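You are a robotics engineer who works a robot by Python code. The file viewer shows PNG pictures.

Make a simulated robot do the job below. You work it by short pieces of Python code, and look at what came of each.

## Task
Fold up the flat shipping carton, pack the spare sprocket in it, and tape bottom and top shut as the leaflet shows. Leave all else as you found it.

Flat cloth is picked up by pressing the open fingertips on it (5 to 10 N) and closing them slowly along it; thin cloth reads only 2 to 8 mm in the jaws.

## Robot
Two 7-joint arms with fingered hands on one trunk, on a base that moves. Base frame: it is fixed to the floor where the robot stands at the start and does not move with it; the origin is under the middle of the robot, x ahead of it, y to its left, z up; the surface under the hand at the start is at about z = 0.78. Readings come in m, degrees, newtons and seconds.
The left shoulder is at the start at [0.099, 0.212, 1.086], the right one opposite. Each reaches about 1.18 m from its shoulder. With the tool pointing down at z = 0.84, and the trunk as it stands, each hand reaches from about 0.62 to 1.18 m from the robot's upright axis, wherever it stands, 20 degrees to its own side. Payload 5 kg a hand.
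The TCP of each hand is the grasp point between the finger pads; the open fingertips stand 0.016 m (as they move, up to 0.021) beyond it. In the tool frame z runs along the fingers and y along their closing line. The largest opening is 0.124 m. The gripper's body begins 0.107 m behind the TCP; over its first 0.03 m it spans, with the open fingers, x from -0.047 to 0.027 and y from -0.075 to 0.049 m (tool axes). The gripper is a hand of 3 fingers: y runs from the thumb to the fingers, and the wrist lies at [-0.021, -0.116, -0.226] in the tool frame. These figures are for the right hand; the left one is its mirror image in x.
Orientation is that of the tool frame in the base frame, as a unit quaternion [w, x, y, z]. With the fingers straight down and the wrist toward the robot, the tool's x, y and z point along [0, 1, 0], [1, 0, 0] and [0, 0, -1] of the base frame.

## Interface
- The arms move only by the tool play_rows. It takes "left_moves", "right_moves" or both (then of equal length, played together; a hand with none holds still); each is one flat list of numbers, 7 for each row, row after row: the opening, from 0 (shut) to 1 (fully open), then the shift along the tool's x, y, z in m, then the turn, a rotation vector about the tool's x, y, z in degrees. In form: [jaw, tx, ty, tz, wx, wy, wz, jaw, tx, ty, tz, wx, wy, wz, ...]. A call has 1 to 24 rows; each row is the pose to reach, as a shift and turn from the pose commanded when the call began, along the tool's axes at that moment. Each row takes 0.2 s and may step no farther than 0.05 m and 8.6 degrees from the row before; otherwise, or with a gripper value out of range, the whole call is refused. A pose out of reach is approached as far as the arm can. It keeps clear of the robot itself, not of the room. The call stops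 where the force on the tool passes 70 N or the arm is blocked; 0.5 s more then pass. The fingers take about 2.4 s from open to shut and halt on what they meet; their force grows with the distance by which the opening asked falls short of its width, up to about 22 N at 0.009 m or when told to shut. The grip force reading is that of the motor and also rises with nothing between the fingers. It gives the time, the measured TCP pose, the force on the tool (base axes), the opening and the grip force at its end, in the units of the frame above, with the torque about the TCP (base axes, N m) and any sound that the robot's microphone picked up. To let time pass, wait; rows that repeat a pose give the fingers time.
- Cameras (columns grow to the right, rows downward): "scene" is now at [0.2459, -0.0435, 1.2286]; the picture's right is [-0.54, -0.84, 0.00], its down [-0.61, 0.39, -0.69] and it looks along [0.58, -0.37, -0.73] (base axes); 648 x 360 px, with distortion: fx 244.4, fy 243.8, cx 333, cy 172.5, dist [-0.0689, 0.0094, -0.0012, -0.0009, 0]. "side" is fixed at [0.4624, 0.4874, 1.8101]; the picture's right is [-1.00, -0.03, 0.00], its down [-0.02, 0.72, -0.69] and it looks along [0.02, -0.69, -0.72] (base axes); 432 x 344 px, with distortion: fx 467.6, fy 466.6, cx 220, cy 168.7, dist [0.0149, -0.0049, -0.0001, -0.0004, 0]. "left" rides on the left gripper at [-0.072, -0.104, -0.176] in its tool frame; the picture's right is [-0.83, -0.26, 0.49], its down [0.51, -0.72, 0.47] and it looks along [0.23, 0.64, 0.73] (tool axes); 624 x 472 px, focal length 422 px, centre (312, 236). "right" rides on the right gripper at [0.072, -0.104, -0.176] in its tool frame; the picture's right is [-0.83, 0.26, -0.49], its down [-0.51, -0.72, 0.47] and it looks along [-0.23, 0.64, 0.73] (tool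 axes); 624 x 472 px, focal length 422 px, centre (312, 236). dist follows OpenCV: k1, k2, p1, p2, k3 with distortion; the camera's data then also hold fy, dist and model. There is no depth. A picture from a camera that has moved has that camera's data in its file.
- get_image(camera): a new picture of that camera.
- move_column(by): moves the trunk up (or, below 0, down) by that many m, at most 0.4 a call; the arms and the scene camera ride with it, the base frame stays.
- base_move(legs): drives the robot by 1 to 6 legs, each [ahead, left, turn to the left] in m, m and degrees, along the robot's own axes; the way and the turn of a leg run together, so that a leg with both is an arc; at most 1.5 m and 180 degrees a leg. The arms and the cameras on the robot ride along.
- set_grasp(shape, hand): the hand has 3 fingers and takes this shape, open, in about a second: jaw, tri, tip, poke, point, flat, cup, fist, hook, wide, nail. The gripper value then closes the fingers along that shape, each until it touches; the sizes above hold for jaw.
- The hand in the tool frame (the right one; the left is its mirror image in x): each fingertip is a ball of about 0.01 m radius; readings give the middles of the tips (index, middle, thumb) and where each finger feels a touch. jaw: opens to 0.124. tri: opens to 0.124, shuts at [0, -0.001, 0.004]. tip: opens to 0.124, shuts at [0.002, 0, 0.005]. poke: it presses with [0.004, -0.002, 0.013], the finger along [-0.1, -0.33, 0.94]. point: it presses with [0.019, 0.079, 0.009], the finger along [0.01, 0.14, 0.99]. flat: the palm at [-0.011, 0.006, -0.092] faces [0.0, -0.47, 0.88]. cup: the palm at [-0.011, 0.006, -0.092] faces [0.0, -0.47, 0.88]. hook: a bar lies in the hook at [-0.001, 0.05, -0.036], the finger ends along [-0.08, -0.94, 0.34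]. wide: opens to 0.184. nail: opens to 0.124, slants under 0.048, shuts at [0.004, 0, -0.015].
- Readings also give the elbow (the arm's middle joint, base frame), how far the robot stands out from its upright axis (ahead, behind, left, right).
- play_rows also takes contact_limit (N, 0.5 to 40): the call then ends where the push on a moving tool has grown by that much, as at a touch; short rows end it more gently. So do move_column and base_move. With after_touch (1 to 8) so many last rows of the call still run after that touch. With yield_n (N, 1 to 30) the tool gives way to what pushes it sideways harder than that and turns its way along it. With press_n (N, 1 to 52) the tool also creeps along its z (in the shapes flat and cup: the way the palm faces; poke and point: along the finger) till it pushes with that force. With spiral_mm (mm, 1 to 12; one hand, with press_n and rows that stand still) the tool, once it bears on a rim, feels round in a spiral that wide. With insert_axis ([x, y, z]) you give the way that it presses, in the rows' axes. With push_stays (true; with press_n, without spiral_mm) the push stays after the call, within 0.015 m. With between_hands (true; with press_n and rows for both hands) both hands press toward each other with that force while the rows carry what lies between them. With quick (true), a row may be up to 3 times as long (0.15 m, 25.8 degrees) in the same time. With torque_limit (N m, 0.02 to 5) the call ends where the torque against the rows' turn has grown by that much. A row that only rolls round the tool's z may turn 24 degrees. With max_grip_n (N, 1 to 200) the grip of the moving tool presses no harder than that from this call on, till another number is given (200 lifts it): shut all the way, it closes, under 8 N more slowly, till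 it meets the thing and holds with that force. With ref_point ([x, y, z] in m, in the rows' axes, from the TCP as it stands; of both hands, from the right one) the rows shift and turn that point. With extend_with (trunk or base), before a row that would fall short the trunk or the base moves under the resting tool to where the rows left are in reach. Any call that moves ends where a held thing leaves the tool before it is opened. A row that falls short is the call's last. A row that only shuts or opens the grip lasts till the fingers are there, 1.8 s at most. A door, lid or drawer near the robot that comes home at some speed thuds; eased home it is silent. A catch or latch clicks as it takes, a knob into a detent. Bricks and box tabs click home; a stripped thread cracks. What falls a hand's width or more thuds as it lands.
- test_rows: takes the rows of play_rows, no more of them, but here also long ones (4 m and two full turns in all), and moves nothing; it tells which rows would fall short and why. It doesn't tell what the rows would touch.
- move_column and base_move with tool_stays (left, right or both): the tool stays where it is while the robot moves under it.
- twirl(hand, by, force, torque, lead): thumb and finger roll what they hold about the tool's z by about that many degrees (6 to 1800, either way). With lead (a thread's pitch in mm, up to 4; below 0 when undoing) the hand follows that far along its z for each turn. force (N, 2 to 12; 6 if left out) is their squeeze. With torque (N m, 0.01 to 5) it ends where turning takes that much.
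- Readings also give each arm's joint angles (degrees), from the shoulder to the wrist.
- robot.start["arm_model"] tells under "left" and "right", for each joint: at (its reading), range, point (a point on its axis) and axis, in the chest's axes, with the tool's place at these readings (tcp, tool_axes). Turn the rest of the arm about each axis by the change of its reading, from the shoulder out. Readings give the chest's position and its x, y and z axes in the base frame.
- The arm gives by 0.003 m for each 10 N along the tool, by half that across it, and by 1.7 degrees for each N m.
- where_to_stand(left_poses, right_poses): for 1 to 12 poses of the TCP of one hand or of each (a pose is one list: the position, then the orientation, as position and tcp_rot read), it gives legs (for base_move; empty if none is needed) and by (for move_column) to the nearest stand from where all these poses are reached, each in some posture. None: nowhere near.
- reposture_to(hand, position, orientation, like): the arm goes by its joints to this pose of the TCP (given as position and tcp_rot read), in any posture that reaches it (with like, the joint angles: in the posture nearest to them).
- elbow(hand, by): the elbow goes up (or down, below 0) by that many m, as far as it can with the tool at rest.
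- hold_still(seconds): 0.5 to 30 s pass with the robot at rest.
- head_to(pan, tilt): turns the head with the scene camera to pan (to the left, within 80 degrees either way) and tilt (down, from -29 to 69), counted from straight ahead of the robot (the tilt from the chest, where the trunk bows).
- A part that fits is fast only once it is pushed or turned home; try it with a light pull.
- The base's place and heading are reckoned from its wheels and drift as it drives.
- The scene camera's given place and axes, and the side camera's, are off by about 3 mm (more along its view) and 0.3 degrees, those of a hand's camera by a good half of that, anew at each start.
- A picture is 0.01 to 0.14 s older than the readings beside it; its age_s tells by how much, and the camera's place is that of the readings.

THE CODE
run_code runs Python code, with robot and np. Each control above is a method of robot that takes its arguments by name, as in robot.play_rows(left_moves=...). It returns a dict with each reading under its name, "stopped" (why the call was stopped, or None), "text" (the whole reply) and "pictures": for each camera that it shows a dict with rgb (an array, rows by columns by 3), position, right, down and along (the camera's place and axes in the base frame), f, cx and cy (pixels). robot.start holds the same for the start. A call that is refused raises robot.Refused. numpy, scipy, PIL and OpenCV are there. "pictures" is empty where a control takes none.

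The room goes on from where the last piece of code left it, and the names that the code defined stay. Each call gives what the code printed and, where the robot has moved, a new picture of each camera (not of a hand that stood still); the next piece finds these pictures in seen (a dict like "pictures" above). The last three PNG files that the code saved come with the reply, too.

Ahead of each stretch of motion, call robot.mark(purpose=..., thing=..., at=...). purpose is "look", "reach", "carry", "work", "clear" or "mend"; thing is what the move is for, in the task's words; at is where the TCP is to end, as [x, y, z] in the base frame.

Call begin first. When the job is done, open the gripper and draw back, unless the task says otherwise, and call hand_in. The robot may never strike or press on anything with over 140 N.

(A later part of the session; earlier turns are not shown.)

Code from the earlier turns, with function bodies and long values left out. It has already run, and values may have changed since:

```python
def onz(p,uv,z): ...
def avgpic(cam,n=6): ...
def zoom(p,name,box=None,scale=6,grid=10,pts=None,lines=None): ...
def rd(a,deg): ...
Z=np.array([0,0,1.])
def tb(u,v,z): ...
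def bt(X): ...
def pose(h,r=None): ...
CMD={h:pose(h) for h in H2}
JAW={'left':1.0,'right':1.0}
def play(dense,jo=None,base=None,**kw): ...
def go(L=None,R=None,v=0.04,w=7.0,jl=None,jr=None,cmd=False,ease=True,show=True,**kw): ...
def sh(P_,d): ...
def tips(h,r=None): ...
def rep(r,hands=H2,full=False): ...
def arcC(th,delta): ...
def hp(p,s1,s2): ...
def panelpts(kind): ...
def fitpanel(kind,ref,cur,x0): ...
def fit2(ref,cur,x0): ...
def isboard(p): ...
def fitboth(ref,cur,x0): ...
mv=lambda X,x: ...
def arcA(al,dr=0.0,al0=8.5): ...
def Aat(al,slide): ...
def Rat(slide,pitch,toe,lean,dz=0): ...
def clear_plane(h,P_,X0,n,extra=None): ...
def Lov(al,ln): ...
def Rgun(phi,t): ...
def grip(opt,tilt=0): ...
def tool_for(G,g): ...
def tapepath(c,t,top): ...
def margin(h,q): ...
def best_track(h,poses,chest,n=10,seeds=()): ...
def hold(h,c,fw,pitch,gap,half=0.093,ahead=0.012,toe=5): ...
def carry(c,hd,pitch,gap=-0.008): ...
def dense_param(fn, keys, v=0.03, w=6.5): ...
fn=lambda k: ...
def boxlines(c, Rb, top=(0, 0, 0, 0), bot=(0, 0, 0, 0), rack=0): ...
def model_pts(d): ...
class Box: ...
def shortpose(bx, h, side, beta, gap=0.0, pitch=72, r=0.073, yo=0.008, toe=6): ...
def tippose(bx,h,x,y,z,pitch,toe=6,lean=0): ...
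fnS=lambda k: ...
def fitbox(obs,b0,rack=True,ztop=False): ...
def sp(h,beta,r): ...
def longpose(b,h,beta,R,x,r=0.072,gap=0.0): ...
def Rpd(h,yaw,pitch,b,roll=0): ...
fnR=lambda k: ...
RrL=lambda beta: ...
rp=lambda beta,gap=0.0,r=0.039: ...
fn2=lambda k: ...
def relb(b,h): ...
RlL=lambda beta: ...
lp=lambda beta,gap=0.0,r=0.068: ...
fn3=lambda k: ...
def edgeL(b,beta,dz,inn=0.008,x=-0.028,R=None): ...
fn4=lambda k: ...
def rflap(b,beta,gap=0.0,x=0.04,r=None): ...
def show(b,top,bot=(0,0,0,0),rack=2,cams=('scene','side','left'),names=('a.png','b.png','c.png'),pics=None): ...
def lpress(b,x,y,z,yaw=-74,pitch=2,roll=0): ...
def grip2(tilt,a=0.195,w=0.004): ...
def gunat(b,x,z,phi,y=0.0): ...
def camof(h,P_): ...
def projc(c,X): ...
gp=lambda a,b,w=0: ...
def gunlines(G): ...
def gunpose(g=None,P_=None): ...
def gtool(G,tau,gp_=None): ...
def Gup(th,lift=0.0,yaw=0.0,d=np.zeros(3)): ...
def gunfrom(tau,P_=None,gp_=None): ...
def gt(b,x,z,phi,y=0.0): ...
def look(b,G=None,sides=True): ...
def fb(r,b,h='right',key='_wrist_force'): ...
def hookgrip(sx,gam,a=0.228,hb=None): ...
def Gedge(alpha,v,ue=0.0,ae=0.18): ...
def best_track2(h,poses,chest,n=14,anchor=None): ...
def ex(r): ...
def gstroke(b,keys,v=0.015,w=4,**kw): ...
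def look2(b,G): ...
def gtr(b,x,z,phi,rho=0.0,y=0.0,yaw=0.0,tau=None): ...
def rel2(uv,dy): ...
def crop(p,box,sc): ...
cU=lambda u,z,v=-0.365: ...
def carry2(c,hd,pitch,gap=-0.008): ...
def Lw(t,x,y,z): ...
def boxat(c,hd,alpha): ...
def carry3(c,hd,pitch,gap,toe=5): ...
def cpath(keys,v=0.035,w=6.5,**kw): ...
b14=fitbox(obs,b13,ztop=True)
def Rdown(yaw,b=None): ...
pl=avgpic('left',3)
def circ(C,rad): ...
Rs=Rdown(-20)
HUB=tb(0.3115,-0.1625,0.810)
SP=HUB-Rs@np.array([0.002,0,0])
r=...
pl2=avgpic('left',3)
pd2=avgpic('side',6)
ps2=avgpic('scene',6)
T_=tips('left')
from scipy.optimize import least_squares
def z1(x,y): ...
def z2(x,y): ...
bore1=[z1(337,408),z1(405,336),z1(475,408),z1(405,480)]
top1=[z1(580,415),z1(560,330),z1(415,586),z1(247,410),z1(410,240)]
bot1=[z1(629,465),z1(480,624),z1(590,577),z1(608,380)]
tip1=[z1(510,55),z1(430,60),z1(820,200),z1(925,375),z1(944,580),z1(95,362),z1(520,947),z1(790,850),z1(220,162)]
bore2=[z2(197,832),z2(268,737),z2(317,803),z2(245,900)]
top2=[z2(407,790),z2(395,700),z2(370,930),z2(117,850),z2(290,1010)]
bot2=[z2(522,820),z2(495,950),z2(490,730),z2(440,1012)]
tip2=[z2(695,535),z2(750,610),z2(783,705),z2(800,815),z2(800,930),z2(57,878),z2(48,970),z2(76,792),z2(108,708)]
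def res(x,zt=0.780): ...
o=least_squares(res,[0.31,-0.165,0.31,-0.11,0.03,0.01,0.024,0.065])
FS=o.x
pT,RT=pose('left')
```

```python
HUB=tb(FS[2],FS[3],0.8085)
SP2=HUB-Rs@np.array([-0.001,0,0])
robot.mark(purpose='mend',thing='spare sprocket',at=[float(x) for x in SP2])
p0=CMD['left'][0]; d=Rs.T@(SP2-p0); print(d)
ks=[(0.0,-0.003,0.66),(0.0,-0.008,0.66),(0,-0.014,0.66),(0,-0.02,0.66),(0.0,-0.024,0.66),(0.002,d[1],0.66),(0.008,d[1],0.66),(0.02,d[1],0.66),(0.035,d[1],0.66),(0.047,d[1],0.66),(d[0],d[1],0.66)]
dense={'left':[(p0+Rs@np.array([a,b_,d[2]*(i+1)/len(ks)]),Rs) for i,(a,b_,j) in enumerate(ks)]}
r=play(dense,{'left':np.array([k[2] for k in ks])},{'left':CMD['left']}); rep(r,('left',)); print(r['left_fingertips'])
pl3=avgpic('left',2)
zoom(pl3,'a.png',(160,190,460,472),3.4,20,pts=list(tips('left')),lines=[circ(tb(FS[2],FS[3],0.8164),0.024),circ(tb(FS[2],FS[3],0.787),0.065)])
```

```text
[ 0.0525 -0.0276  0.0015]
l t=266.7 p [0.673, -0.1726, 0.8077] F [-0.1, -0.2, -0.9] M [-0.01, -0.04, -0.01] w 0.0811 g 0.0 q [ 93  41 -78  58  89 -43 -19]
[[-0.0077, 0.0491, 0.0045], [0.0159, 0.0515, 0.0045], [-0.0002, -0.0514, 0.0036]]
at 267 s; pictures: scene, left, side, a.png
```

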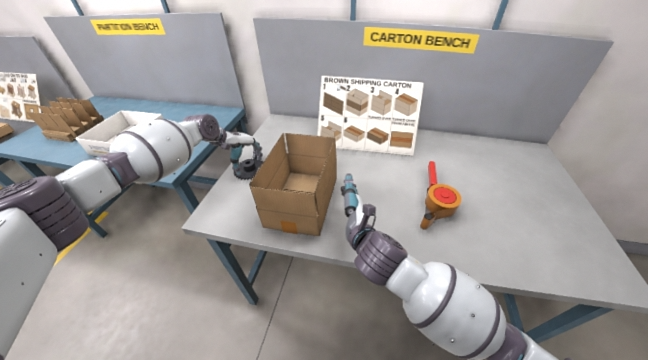

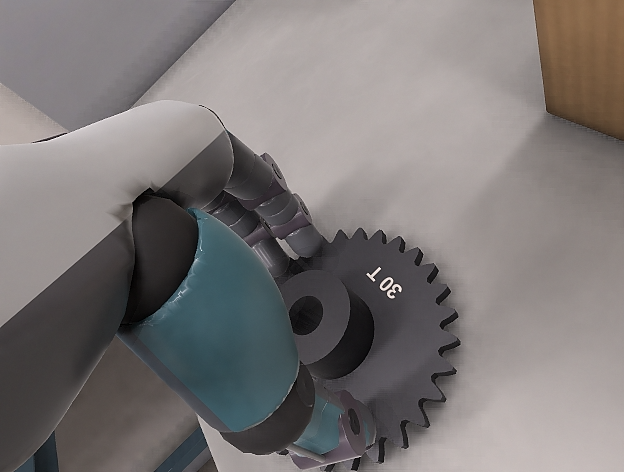

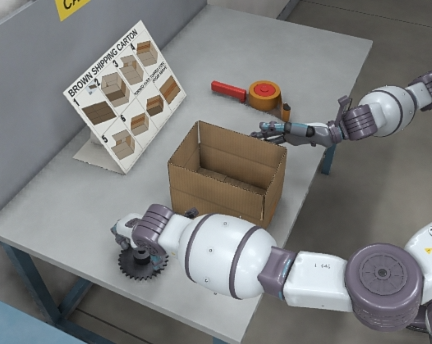

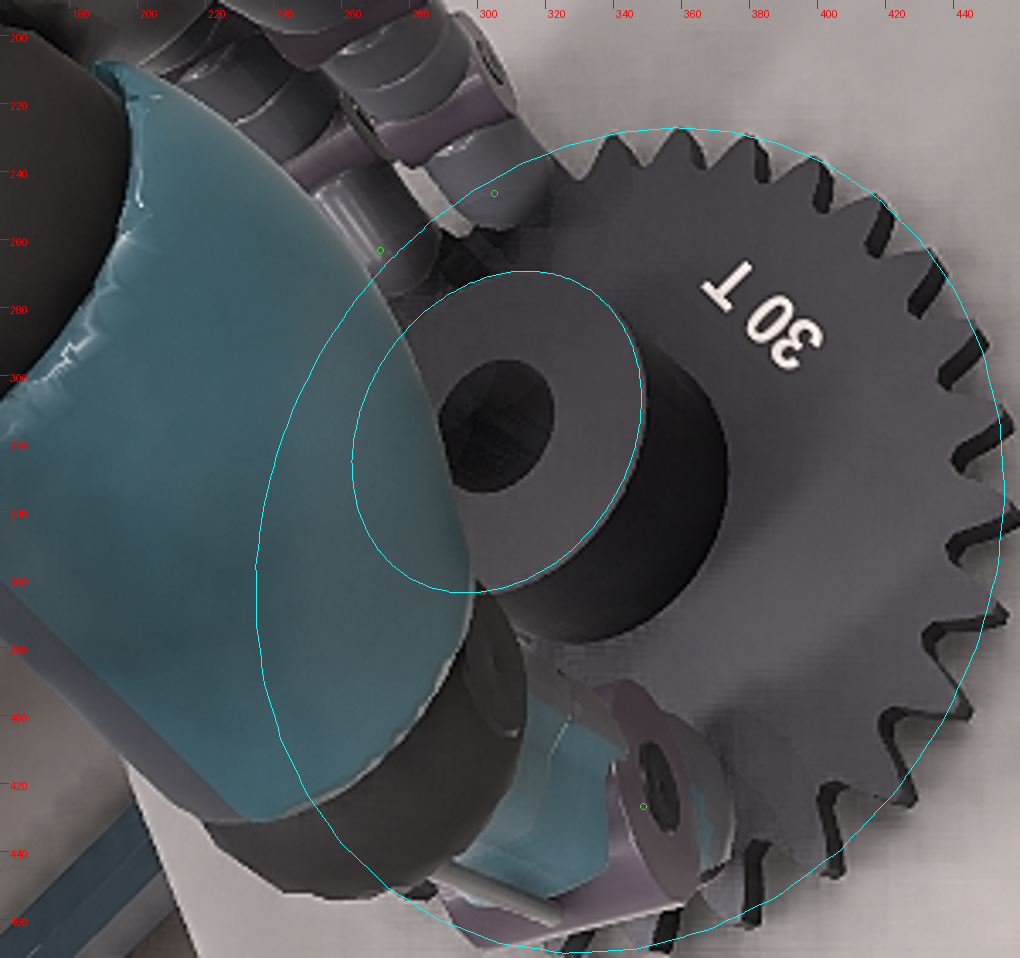

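```python
robot.mark(purpose='reach',thing='spare sprocket',at=[float(x) for x in SP2])
rows=[]
for j in (0.58,0.50,0.44,0.40,0.37,0.345): rows+=[j,0,0,0,0,0,0]
r=robot.play_rows(left_moves=rows,max_grip_n=8); JAW['left']=0.345; rep(r,('left',)); print(r['left_fingertips'], r.get('left_touch'))
def hubfit(name='a.png'):
    p_=avgpic('left',2); pT,RT=pose('left')
    zoom(p_,name,(160,190,460,472),3.4,20,pts=list(tips('left')),lines=[circ(pT+RT@np.array([-0.001,0,-0.0087]),0.024),circ(pT+RT@np.array([-0.001,0,0.0207]),0.065)])
    return p_
pl4=hubfit()
```

```text
l t=270.3 p [0.6725, -0.1723, 0.8079] F [-1.9, 1.8, 0.2] M [-0.02, 0.01, 0.01] w 0.0431 g 5.1 q [ 93  41 -78  58  89 -43 -19]
   touch [array([ 0.6855, -0.1905,  0.8032]), None, array([ 0.6545, -0.1569,  0.8052])]
   left_mean force [-0.35, 0.32, 0.01]
   right_mean force [-0.01, -0.08, 0.12]
[[-0.0073, 0.0295, 0.0053], [0.0152, 0.0295, 0.0037], [-0.0009, -0.0322, 0.0031]] [[-0.005, 0.0218, 0.0047], None, [-0.0004, -0.0237, 0.0027]]
at 270 s; pictures: scene, left, side, a.png
```

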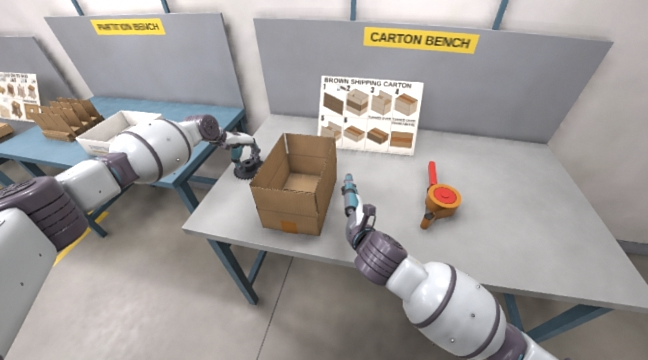

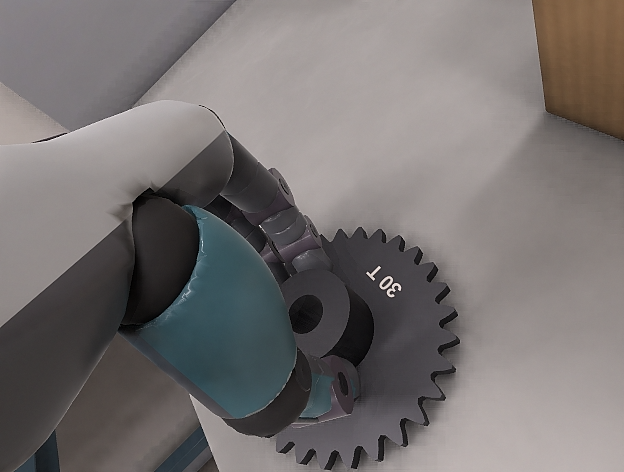

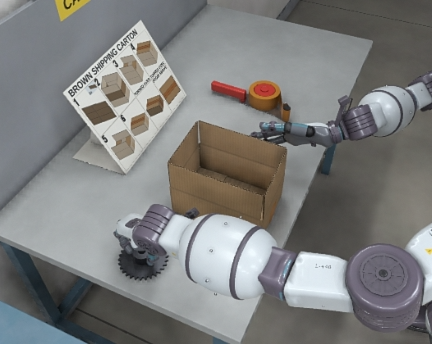

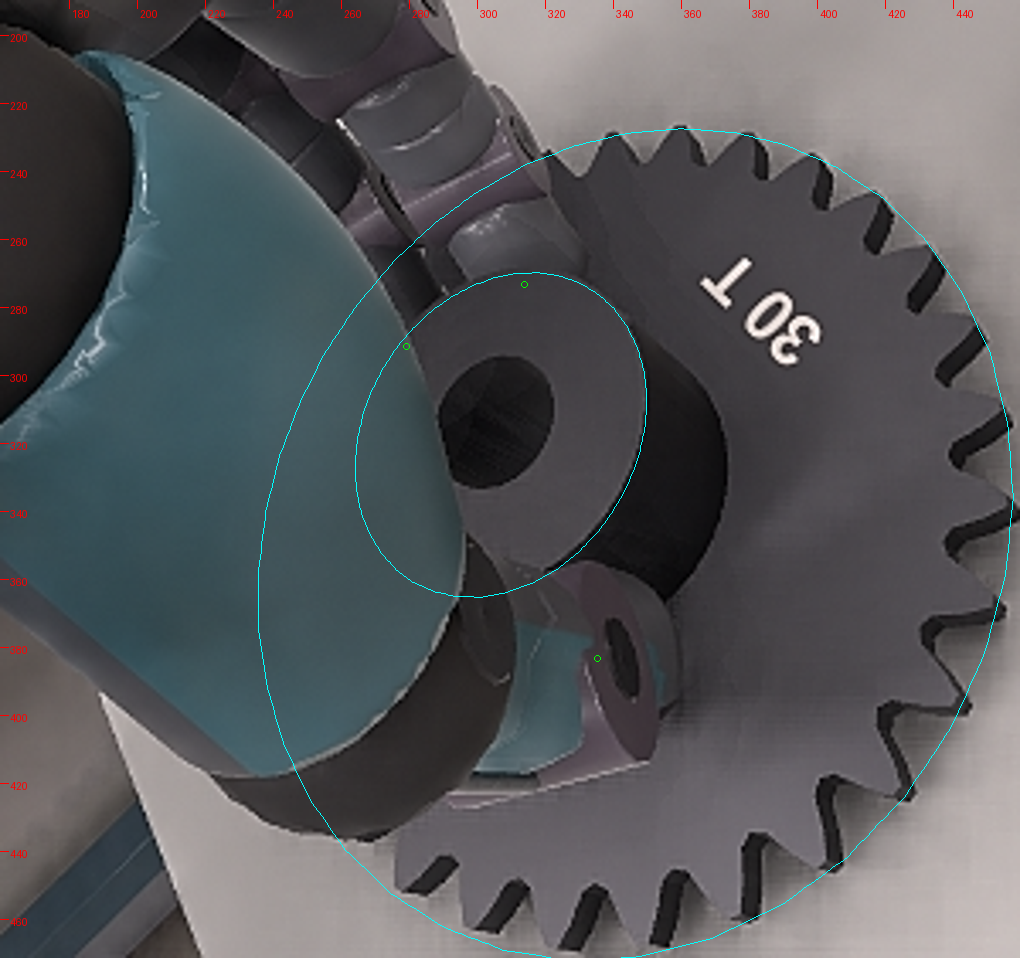

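```python
r=robot.play_rows(left_moves=[0.315,0,0,0,0,0,0]*2,max_grip_n=13); JAW['left']=0.315; rep(r,('left',)); print(r['left_fingertips'], r.get('left_touch'))
pl4=hubfit()
```

```text
l t=271.2 p [0.6725, -0.1722, 0.8079] F [-1.9, 0.8, -0.4] M [-0.04, -0.01, -0.03] w 0.041 g 7.0 q [ 93  41 -78  58  89 -43 -19]
   touch [array([ 0.6869, -0.1914,  0.8028]), array([ 0.695 , -0.179 ,  0.8036]), array([ 0.6545, -0.1567,  0.8052])]
   left_mean force [-2.31, 1.06, 0.04]
   right_mean force [0.31, -0.22, -0.17]
[[-0.0096, 0.0289, 0.0057], [0.0155, 0.0282, 0.0043], [-0.0009, -0.0322, 0.0031]] [[-0.0048, 0.0235, 0.0051], [0.0098, 0.0213, 0.0043], [-0.0003, -0.0237, 0.0027]]
at 271 s; pictures: scene, side, a.png
```

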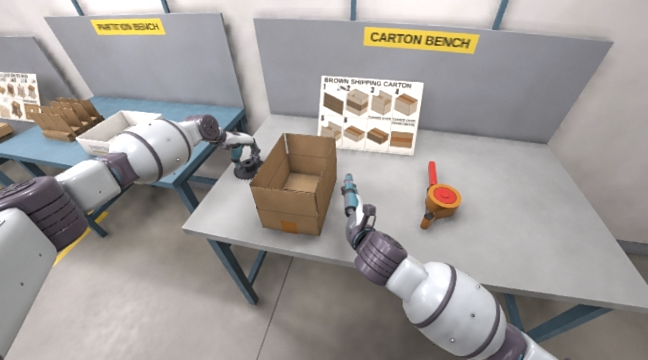

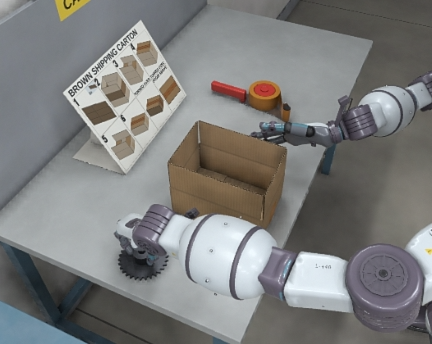

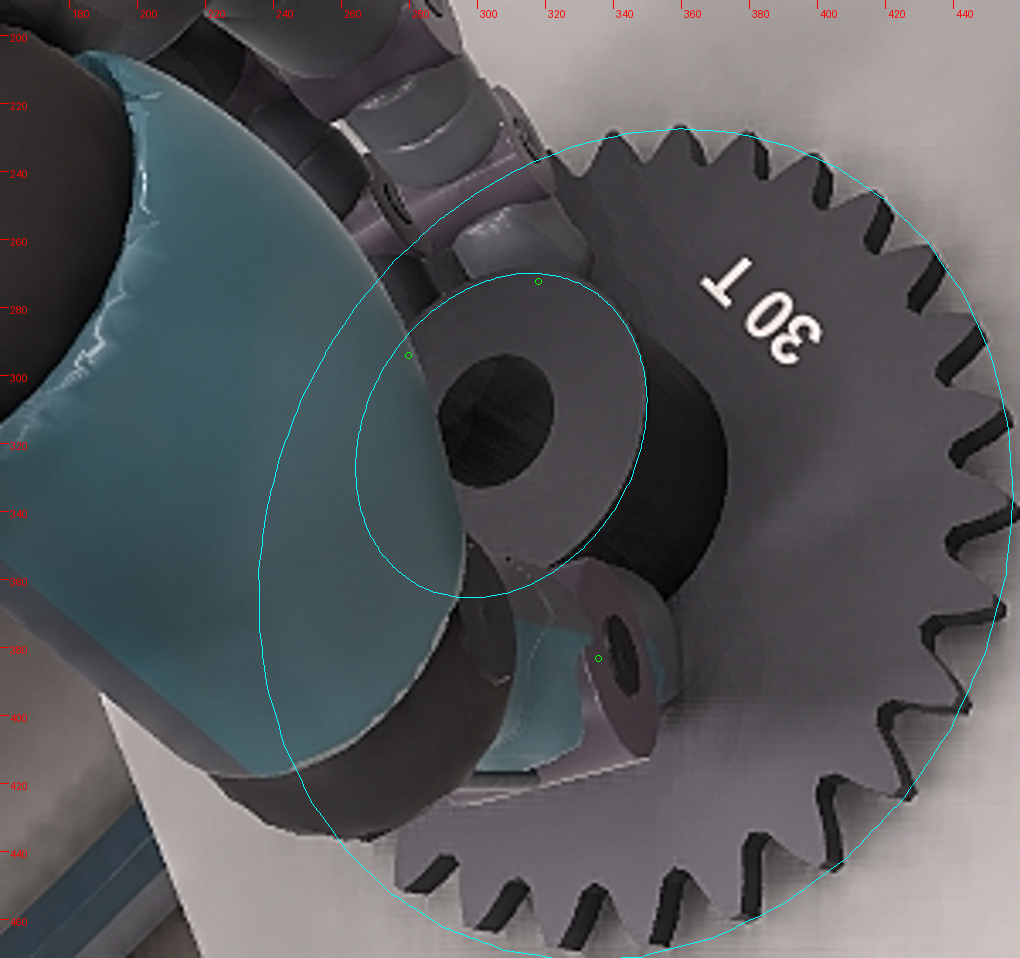

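```python
r=robot.play_rows(left_moves=[0.285,0,0,0,0,0,0]*1,max_grip_n=12); JAW['left']=0.285; rep(r,('left',)); print(r['left_fingertips'], r.get('left_touch'))
ft=np.array(r['left_fingertips'])
if abs(ft[2,0])<0.003 and ft[0,0]>-0.014 and r['left_width']>0.037:
    robot.mark(purpose='carry',thing='spare sprocket',at=[float(x) for x in b14.P(0.025,0.008,-0.067)])
    r=play({'left':[sh(CMD['left'],Z*0.003),sh(CMD['left'],Z*0.008)]},None,{'left':CMD['left']}); rep(r,('left',)); print(r['left_fingertips'], r.get('left_touch'))
pl4=hubfit()
```

```text
l t=272.0 p [0.6728, -0.172, 0.8083] F [-3.1, 1.2, -0.1] M [0.03, -0.01, -0.04] w 0.0404 g 12.0 q [ 93  41 -78  58  89 -43 -19]
   touch [array([ 0.6862, -0.1914,  0.8031]), array([ 0.6946, -0.1766,  0.8041]), array([ 0.6552, -0.1573,  0.806 ])]
   left_mean force [-2.66, 1.28, 0.0]
   right_mean force [0.32, -0.13, -0.1]
[[-0.0096, 0.0289, 0.0057], [0.0155, 0.0282, 0.0043], [-0.0009, -0.0322, 0.0031]] [[-0.0057, 0.0229, 0.0052], [0.011, 0.0194, 0.0042], [-0.0006, -0.0229, 0.0023]]
l t=272.9 p [0.6743, -0.1746, 0.8126] F [0.9, 0.0, -6.1] M [0.04, -0.02, 0.0] w 0.0391 g 10.1 q [ 94  42 -78  58  89 -44 -19]
   touch [array([ 0.6871, -0.195 ,  0.8078]), array([ 0.6979, -0.1808,  0.8078]), array([ 0.6575, -0.1603,  0.8096])]
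[[-0.0096, 0.0289, 0.0057], [0.0152, 0.0282, 0.005], [-0.0008, -0.0303, 0.0031]] [[-0.0068, 0.0231, 0.0048], [0.011, 0.0218, 0.0048], [-0.0004, -0.0221, 0.003]]
at 273 s; pictures: scene, left, side, a.png
```

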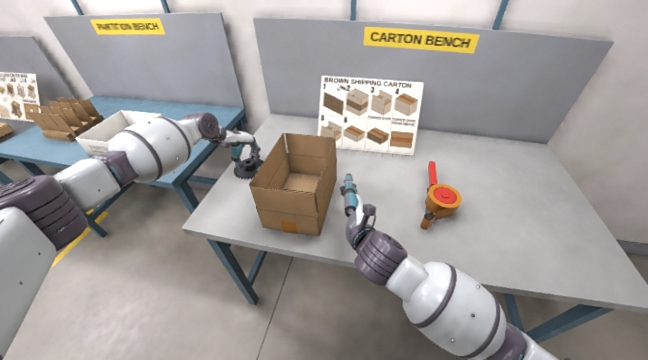

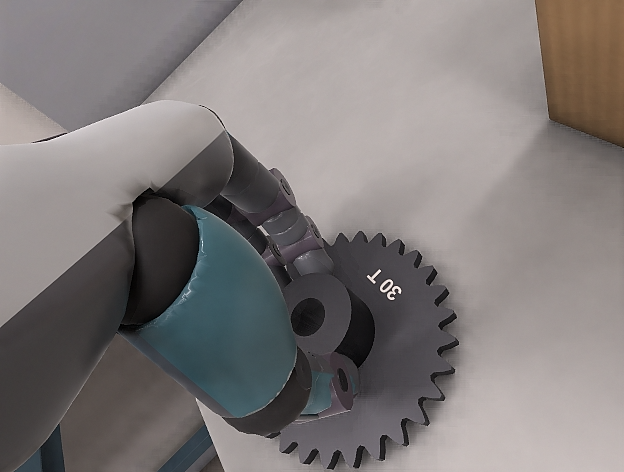

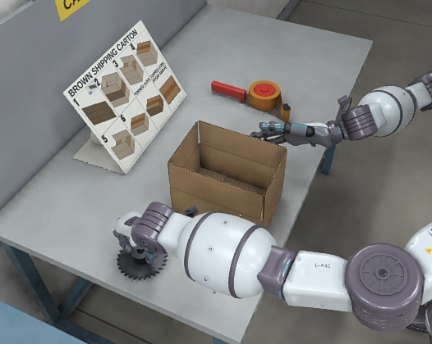

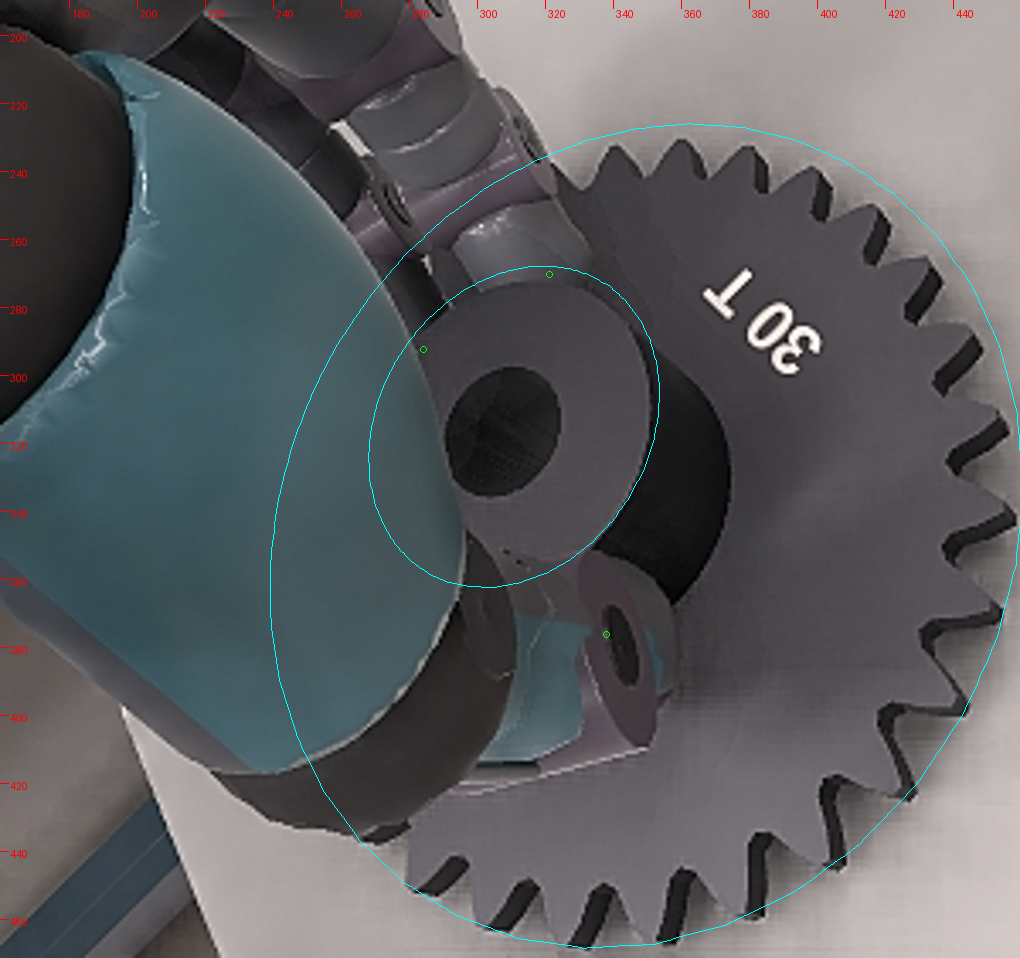

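```python
r=play({'left':[sh(CMD['left'],Z*0.004),sh(CMD['left'],Z*0.010),sh(CMD['left'],Z*0.015)]},{'left':np.array([0.255]*3)},{'left':CMD['left']},max_grip_n=14); rep(r,('left',)); print(r['left_fingertips'], r.get('left_touch'))
pl5=hubfit()
r=robot.hold_still(seconds=0.6); rep(r,('left',)); print(r['left_fingertips'], r.get('left_touch'))
pl6=hubfit('b.png')
```

```text
STOPPED: stopped in row 3 (left hand): the held thing left the tool; the commanded pose is now the measured one
l t=274.3 p [0.6743, -0.173, 0.8318] F [0.2, -0.1, -0.3] M [-0.05, 0.03, -0.04] w 0.0294 g 0.0 q [ 94  42 -78  60  88 -45 -18]
[[-0.0069, 0.0249, 0.0052], [0.016, 0.0248, 0.004], [-0.0001, -0.027, 0.0036]] None
l t=274.9 p [0.6744, -0.1731, 0.8318] F [-0.7, 1.6, 1.7] M [0.0, -0.03, -0.03] w 0.0301 g 0.0 q [ 94  42 -78  60  88 -45 -18]
   touch [None, array([ 0.6977, -0.1801,  0.8168]), None]
   left_mean force [-0.35, 0.09, 0.38]
   right_mean force [0.08, 0.17, 0.03]
[[-0.0069, 0.0249, 0.0052], [0.016, 0.0254, 0.0051], [-0.0001, -0.027, 0.0036]] [None, [0.0102, 0.0221, 0.015], None]
at 275 s; pictures: scene, left, side, a.png, b.png
```

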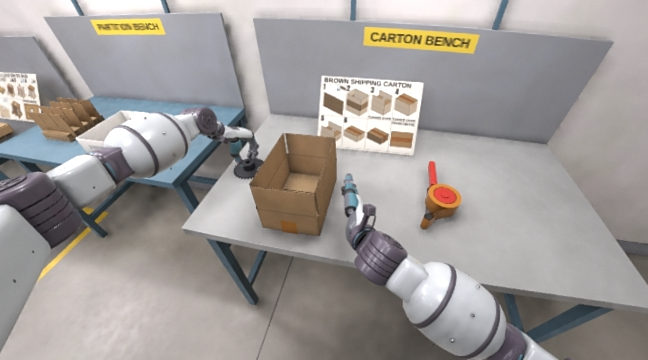

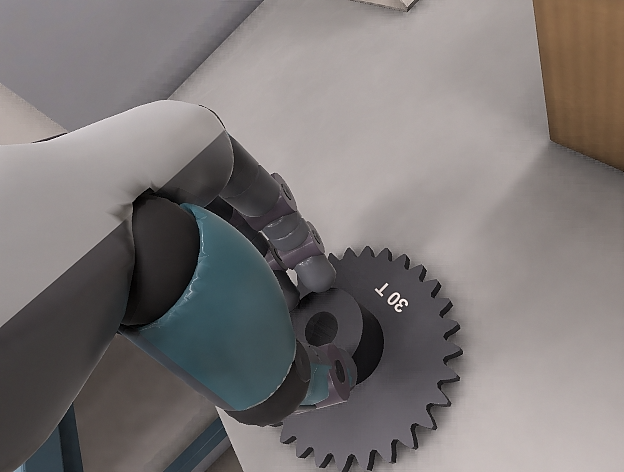

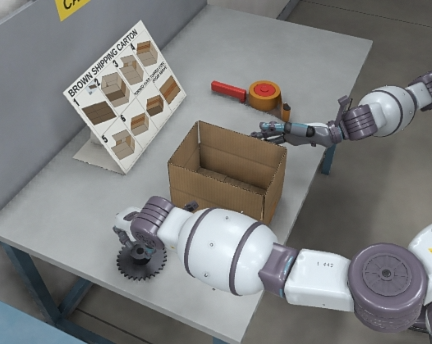

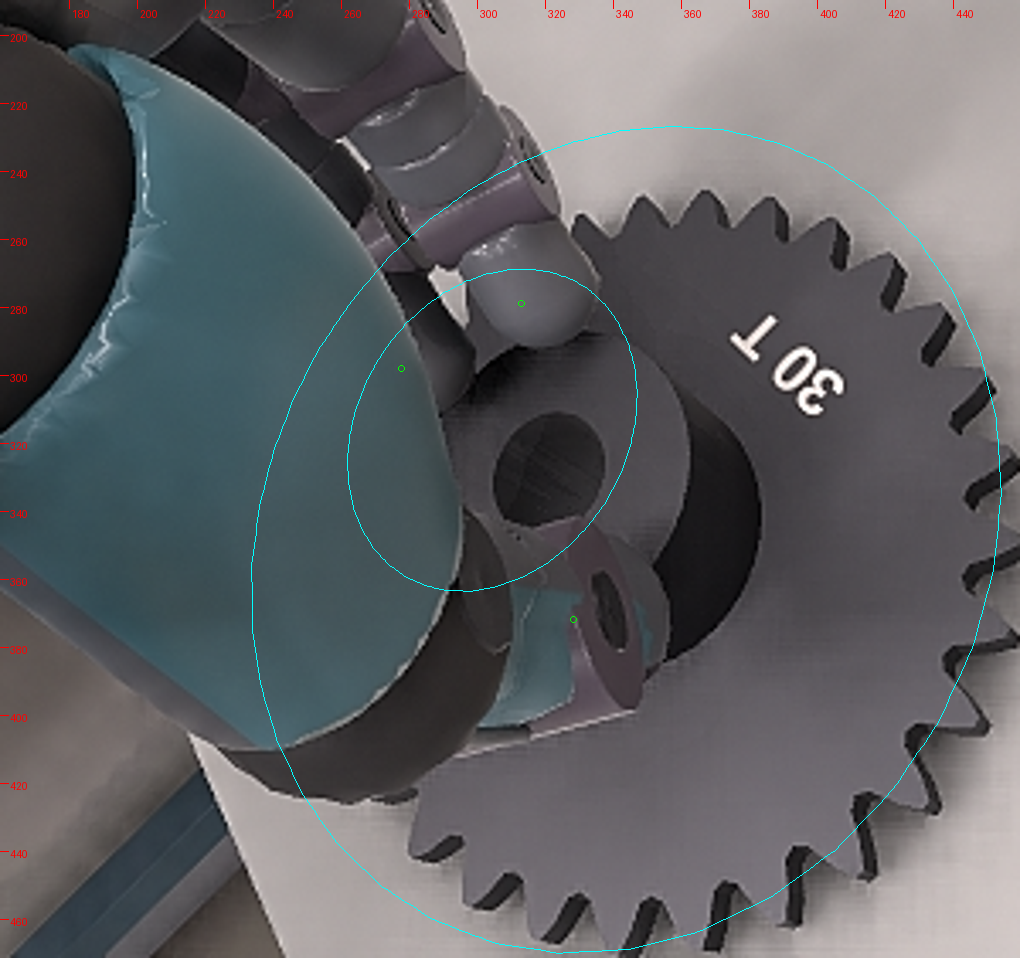

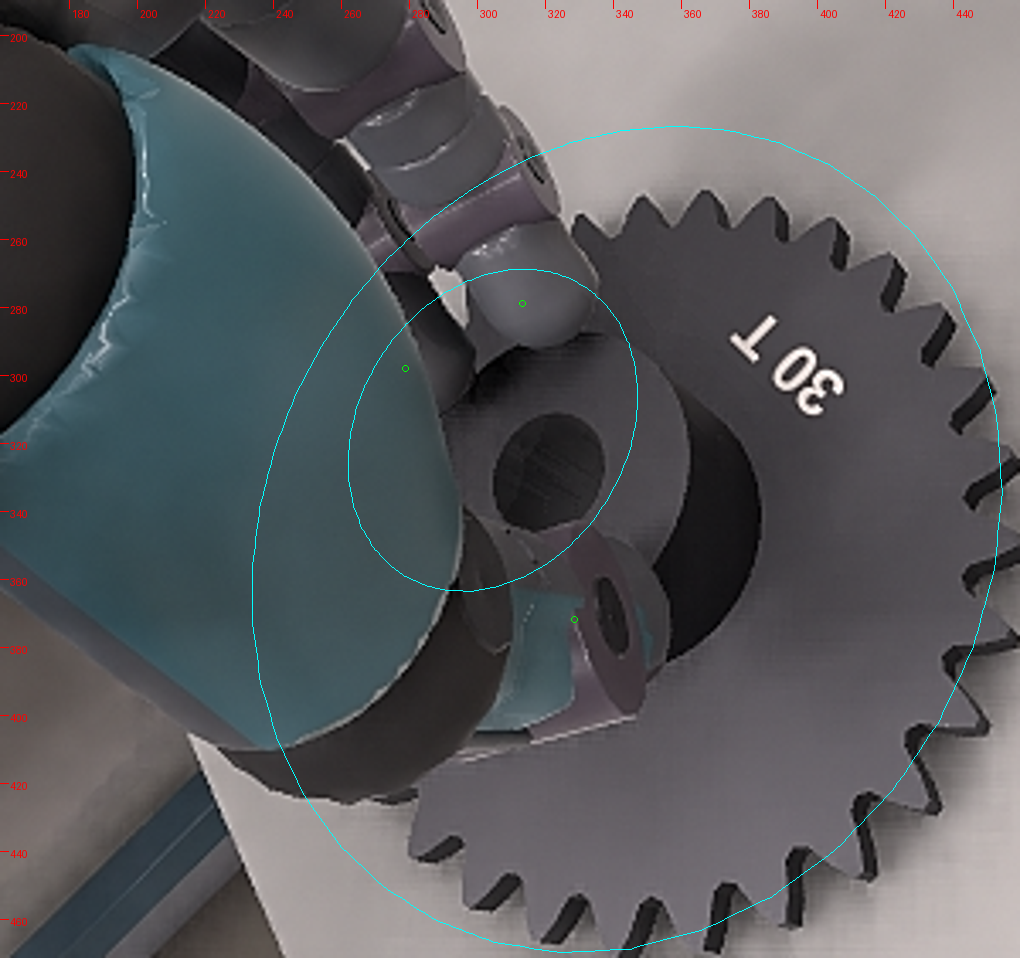

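```python
import cv2
def hubpos(p_,guess,zt=0.8164):
    # dark bore ellipse is unreliable; fit teeth tips + hub by edges given by hand
    pass
def z3(x,y): return np.array([160+x/3.4-0.35,190+y/3.4-0.35])
bore=[z3(493,478),z3(556,412),z3(605,462),z3(540,530)]; top=[z3(690,455),z3(660,365),z3(672,535)]; bot=[z3(762,515),z3(735,420),z3(720,625)]
tip=[z3(645,197),z3(706,190),z3(768,197),z3(830,217),z3(945,303),z3(410,852),z3(467,905)]
def res2(x):
    out=[]; C=tb(x[0],x[1],0)
    for pts_,z_,rad in zip((bore,top,bot,tip),(0.8164,0.8164,0.787,0.787),(0.010,0.0239,0.0239,0.0649)):
        for uv in pts_: out.append((np.linalg.norm((onz(pl6,uv,z_)-C)[:2])-rad)*1000)
    return out
o=least_squares(res2,[0.3025,-0.1065]); print(o.x,np.round(o.fun,1)); HC=o.x
print(pose('left'),CMD['left'][0])
# table's left edge from the side camera
for uv in [(20,244),(120,292),(230,340)]: print(np.round(bt(onz(pd2,np.array(uv,float),0.78)),3))
```

```text
[ 0.3048 -0.1053] [ 0.4 -0.3 -0.4 -0.7 -0.1  0.1  0.2 -0.2  1.4  0.  -0.5 -0.3 -0.5 -0.5  0.  -0.3 -0. ]
(array([ 0.6744, -0.1731,  0.8318]), array([[ 0.6618,  0.7497,  0.0008],
       [ 0.7497, -0.6618, -0.0018],
       [-0.0008,  0.0018, -1.    ]])) [ 0.6743 -0.173   0.8318]
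[ 0.626 -0.013  0.78 ]
[0.31  0.005 0.78 ]
[0.019 0.011 0.78 ]
at 275 s; pictures: none, as the robot has not moved
```

```python
Rs2=Rs@rd([1,0,0],-1.8)
HUB=tb(HC[0],HC[1],0.8045)
SP3=HUB-Rs@np.array([-0.001,0.0015,0])
robot.mark(purpose='mend',thing='spare sprocket',at=[float(x) for x in SP3])
p0=CMD['left'][0]; up=np.array([SP3[0],SP3[1],p0[2]+0.001])
dense={'left':[(p0+Z*0.001,Rs),(0.5*(p0+up),Rs),(up,Rs2),(up,Rs2),(up*0.75+SP3*0.25,Rs2),(up*0.35+SP3*0.65,Rs2),(up*0.08+SP3*0.92,Rs2),(SP3,Rs2)]}
r=play(dense,{'left':np.array([0.52]*8)},{'left':CMD['left']}); rep(r,('left',)); print(r['left_fingertips'], r.get('left_touch'))
if not r.get('left_touch') and not r['stopped']:
    rows=[]
    for j in (0.42,0.35,0.30): rows+=[j,0,0,0,0,0,0]
    r=robot.play_rows(left_moves=rows,max_grip_n=18); JAW['left']=0.30; rep(r,('left',)); print(r['left_fingertips'], r.get('left_touch'))
    ft=np.array(r['left_fingertips'])
    if abs(ft[2,0])<0.003 and r['left_width']>0.037:
        r=robot.play_rows(left_moves=[0.25,0,0,0,0,0,0]); JAW['left']=0.25; rep(r,('left',)); print(r['left_fingertips'], r.get('left_touch'))
pl7=hubfit()
```

```text
l t=276.9 p [0.6746, -0.1709, 0.8052] F [-0.6, -0.5, 1.1] M [0.01, 0.04, 0.01] w 0.0645 g 0.0 q [ 92  42 -76  58  89 -42 -20]
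   touch [None, None, array([ 0.6346, -0.1433,  0.7875])]
[[-0.0082, 0.0423, 0.0052], [0.0152, 0.042, 0.0045], [0.0, -0.0432, 0.0045]] [None, None, [-0.0057, -0.0488, 0.0161]]
at 277 s; pictures: scene, left, side, a.png
```

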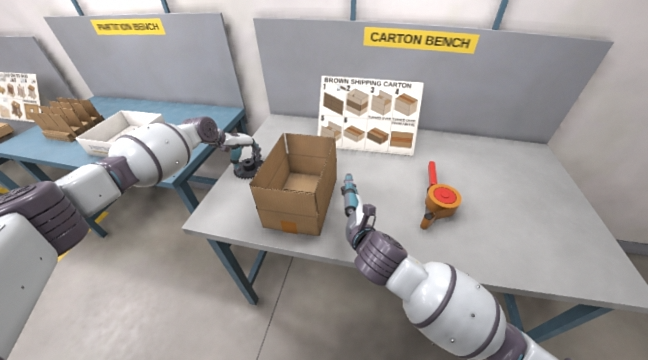

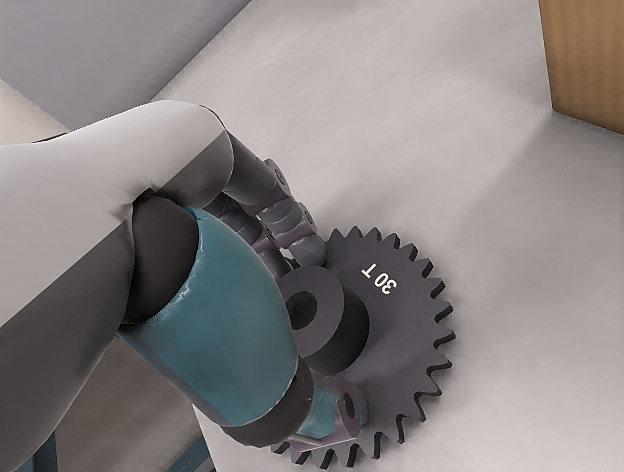

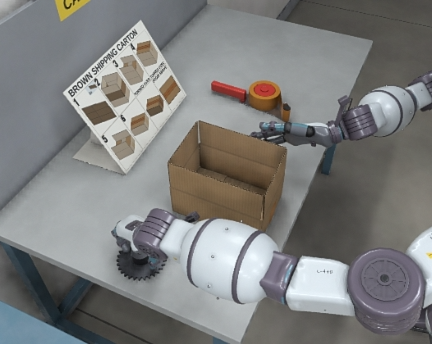

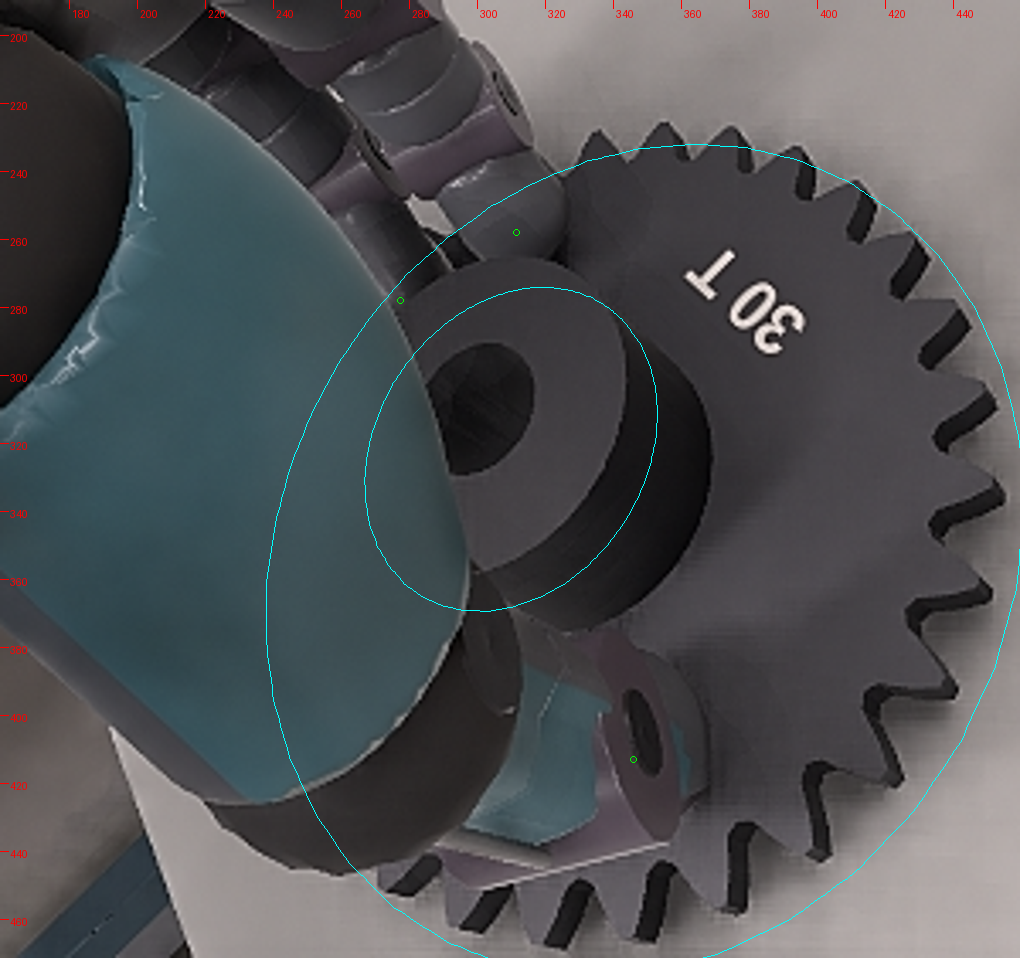

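```python
base_=CMD['left']; P1=sh(base_,Z*0.001)
r=play({'left':[P1,P1,P1]},{'left':np.array([0.42,0.35,0.30])},{'left':base_},max_grip_n=18); rep(r,('left',)); print(r['left_fingertips'], r.get('left_touch'))
ft=np.array(r['left_fingertips'])
if abs(ft[2,0])<0.003 and r['left_width']>0.037:
    r=robot.play_rows(left_moves=[0.255,0,0,0,0,0,0]); JAW['left']=0.255; rep(r,('left',)); print(r['left_fingertips'], r.get('left_touch'))
pl7=hubfit()
```

```text
l t=278.8 p [0.6759, -0.1721, 0.8051] F [0.3, -1.2, 0.6] M [-0.03, -0.03, 0.01] w 0.0401 g 12.3 q [ 92  42 -76  58  89 -42 -20]
   touch [array([ 0.6895, -0.1924,  0.8014]), array([ 0.7   , -0.1784,  0.8019]), array([ 0.6594, -0.1572,  0.802 ])]
   left_mean force [-0.84, 0.0, 0.57]
   right_mean force [-0.06, 0.18, -0.28]
[[-0.009, 0.0286, 0.0053], [0.0151, 0.0278, 0.0041], [0.0004, -0.0312, 0.0033]] [[-0.0063, 0.0235, 0.0045], [0.0112, 0.0222, 0.0039], [0.0003, -0.0223, 0.0024]]
l t=279.6 p [0.6761, -0.172, 0.8051] F [-0.3, -0.8, 0.6] M [0.01, 0.0, 0.01] w 0.0393 g 13.2 q [ 92  42 -76  58  89 -42 -20]
   touch [array([ 0.6896, -0.1911,  0.8006]), array([ 0.6998, -0.1776,  0.8017]), array([ 0.6589, -0.1566,  0.8008])]
   left_mean force [-0.5, 0.14, -0.07]
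   right_mean force [-0.12, 0.04, -0.05]
[[-0.009, 0.0286, 0.0053], [0.0149, 0.0283, 0.0044], [0.0004, -0.0312, 0.0033]] [[-0.0054, 0.0226, 0.0052], [0.0115, 0.0214, 0.004], [0.0002, -0.0232, 0.0036]]
at 280 s; pictures: scene, left, side, a.png
```

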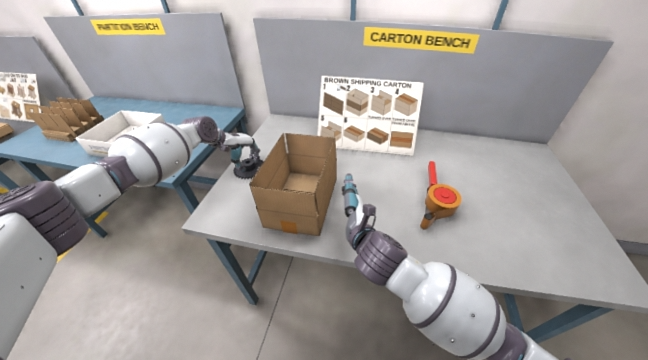

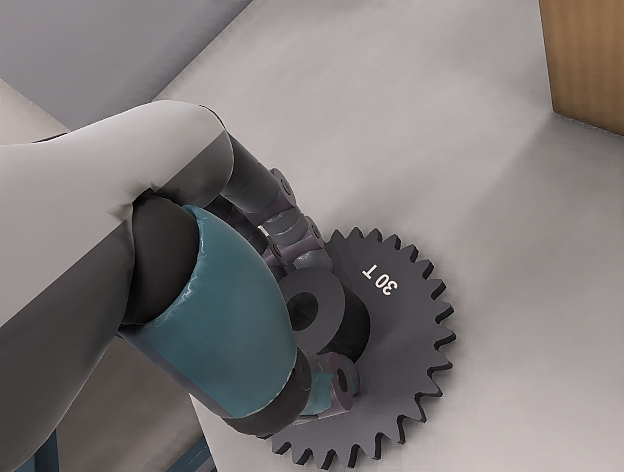

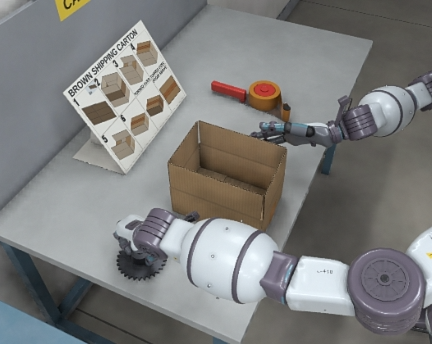

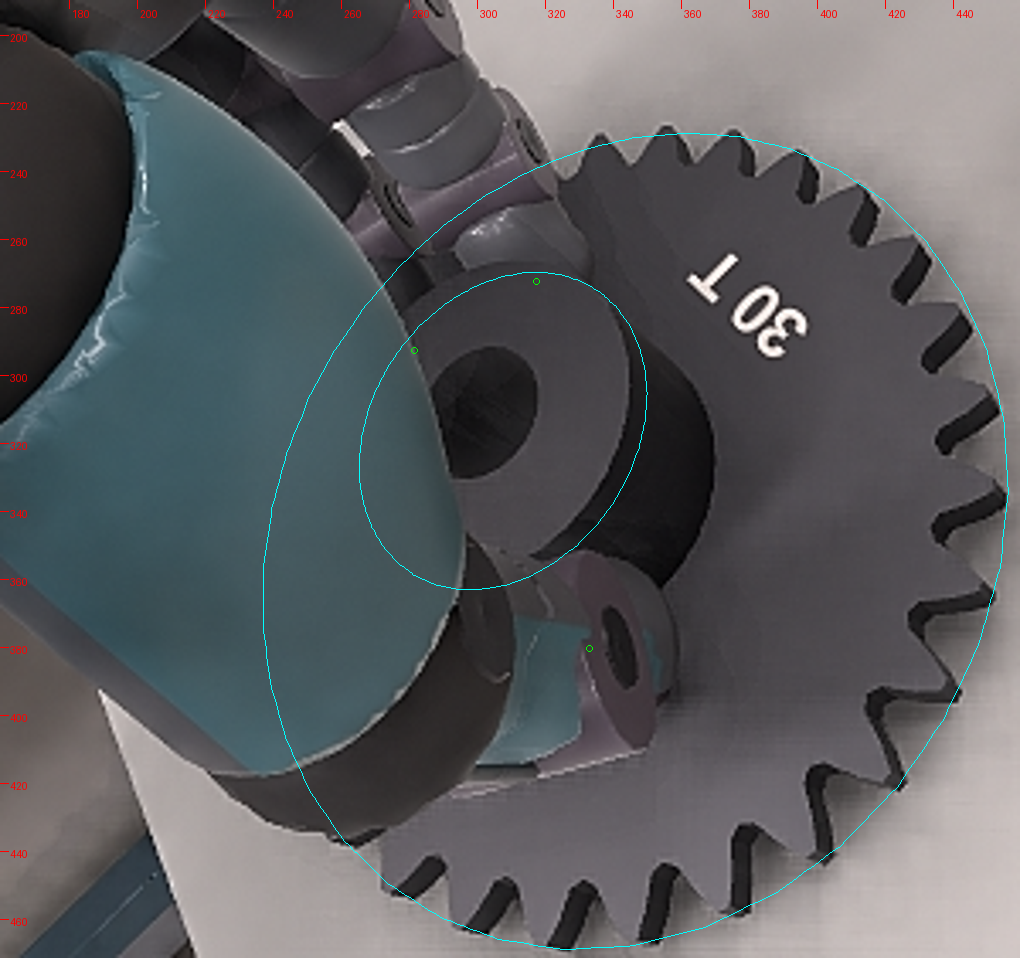

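```python
r=robot.play_rows(left_moves=[0.2,0,0,0,0,0,0]*3,max_grip_n=19); JAW['left']=0.2; rep(r,('left',)); print(r['left_fingertips'], r.get('left_touch'))
pl7=hubfit()
```

```text
l t=280.6 p [0.6759, -0.1722, 0.8054] F [0.6, -0.9, 0.8] M [-0.05, -0.04, -0.01] w 0.0379 g 13.2 q [ 92  42 -76  58  89 -42 -20]
   touch [array([ 0.6882, -0.1913,  0.801 ]), array([ 0.6993, -0.1788,  0.8021]), array([ 0.6587, -0.157 ,  0.8011])]
   left_mean force [-0.41, -0.25, 0.66]
   right_mean force [-0.03, -0.01, 0.03]
[[-0.009, 0.0286, 0.0053], [0.0164, 0.0284, 0.0038], [0.0004, -0.0312, 0.0033]] [[-0.0062, 0.0217, 0.0051], [0.0106, 0.0218, 0.004], [0.0, -0.0231, 0.0035]]
at 281 s; pictures: scene, side, a.png
```

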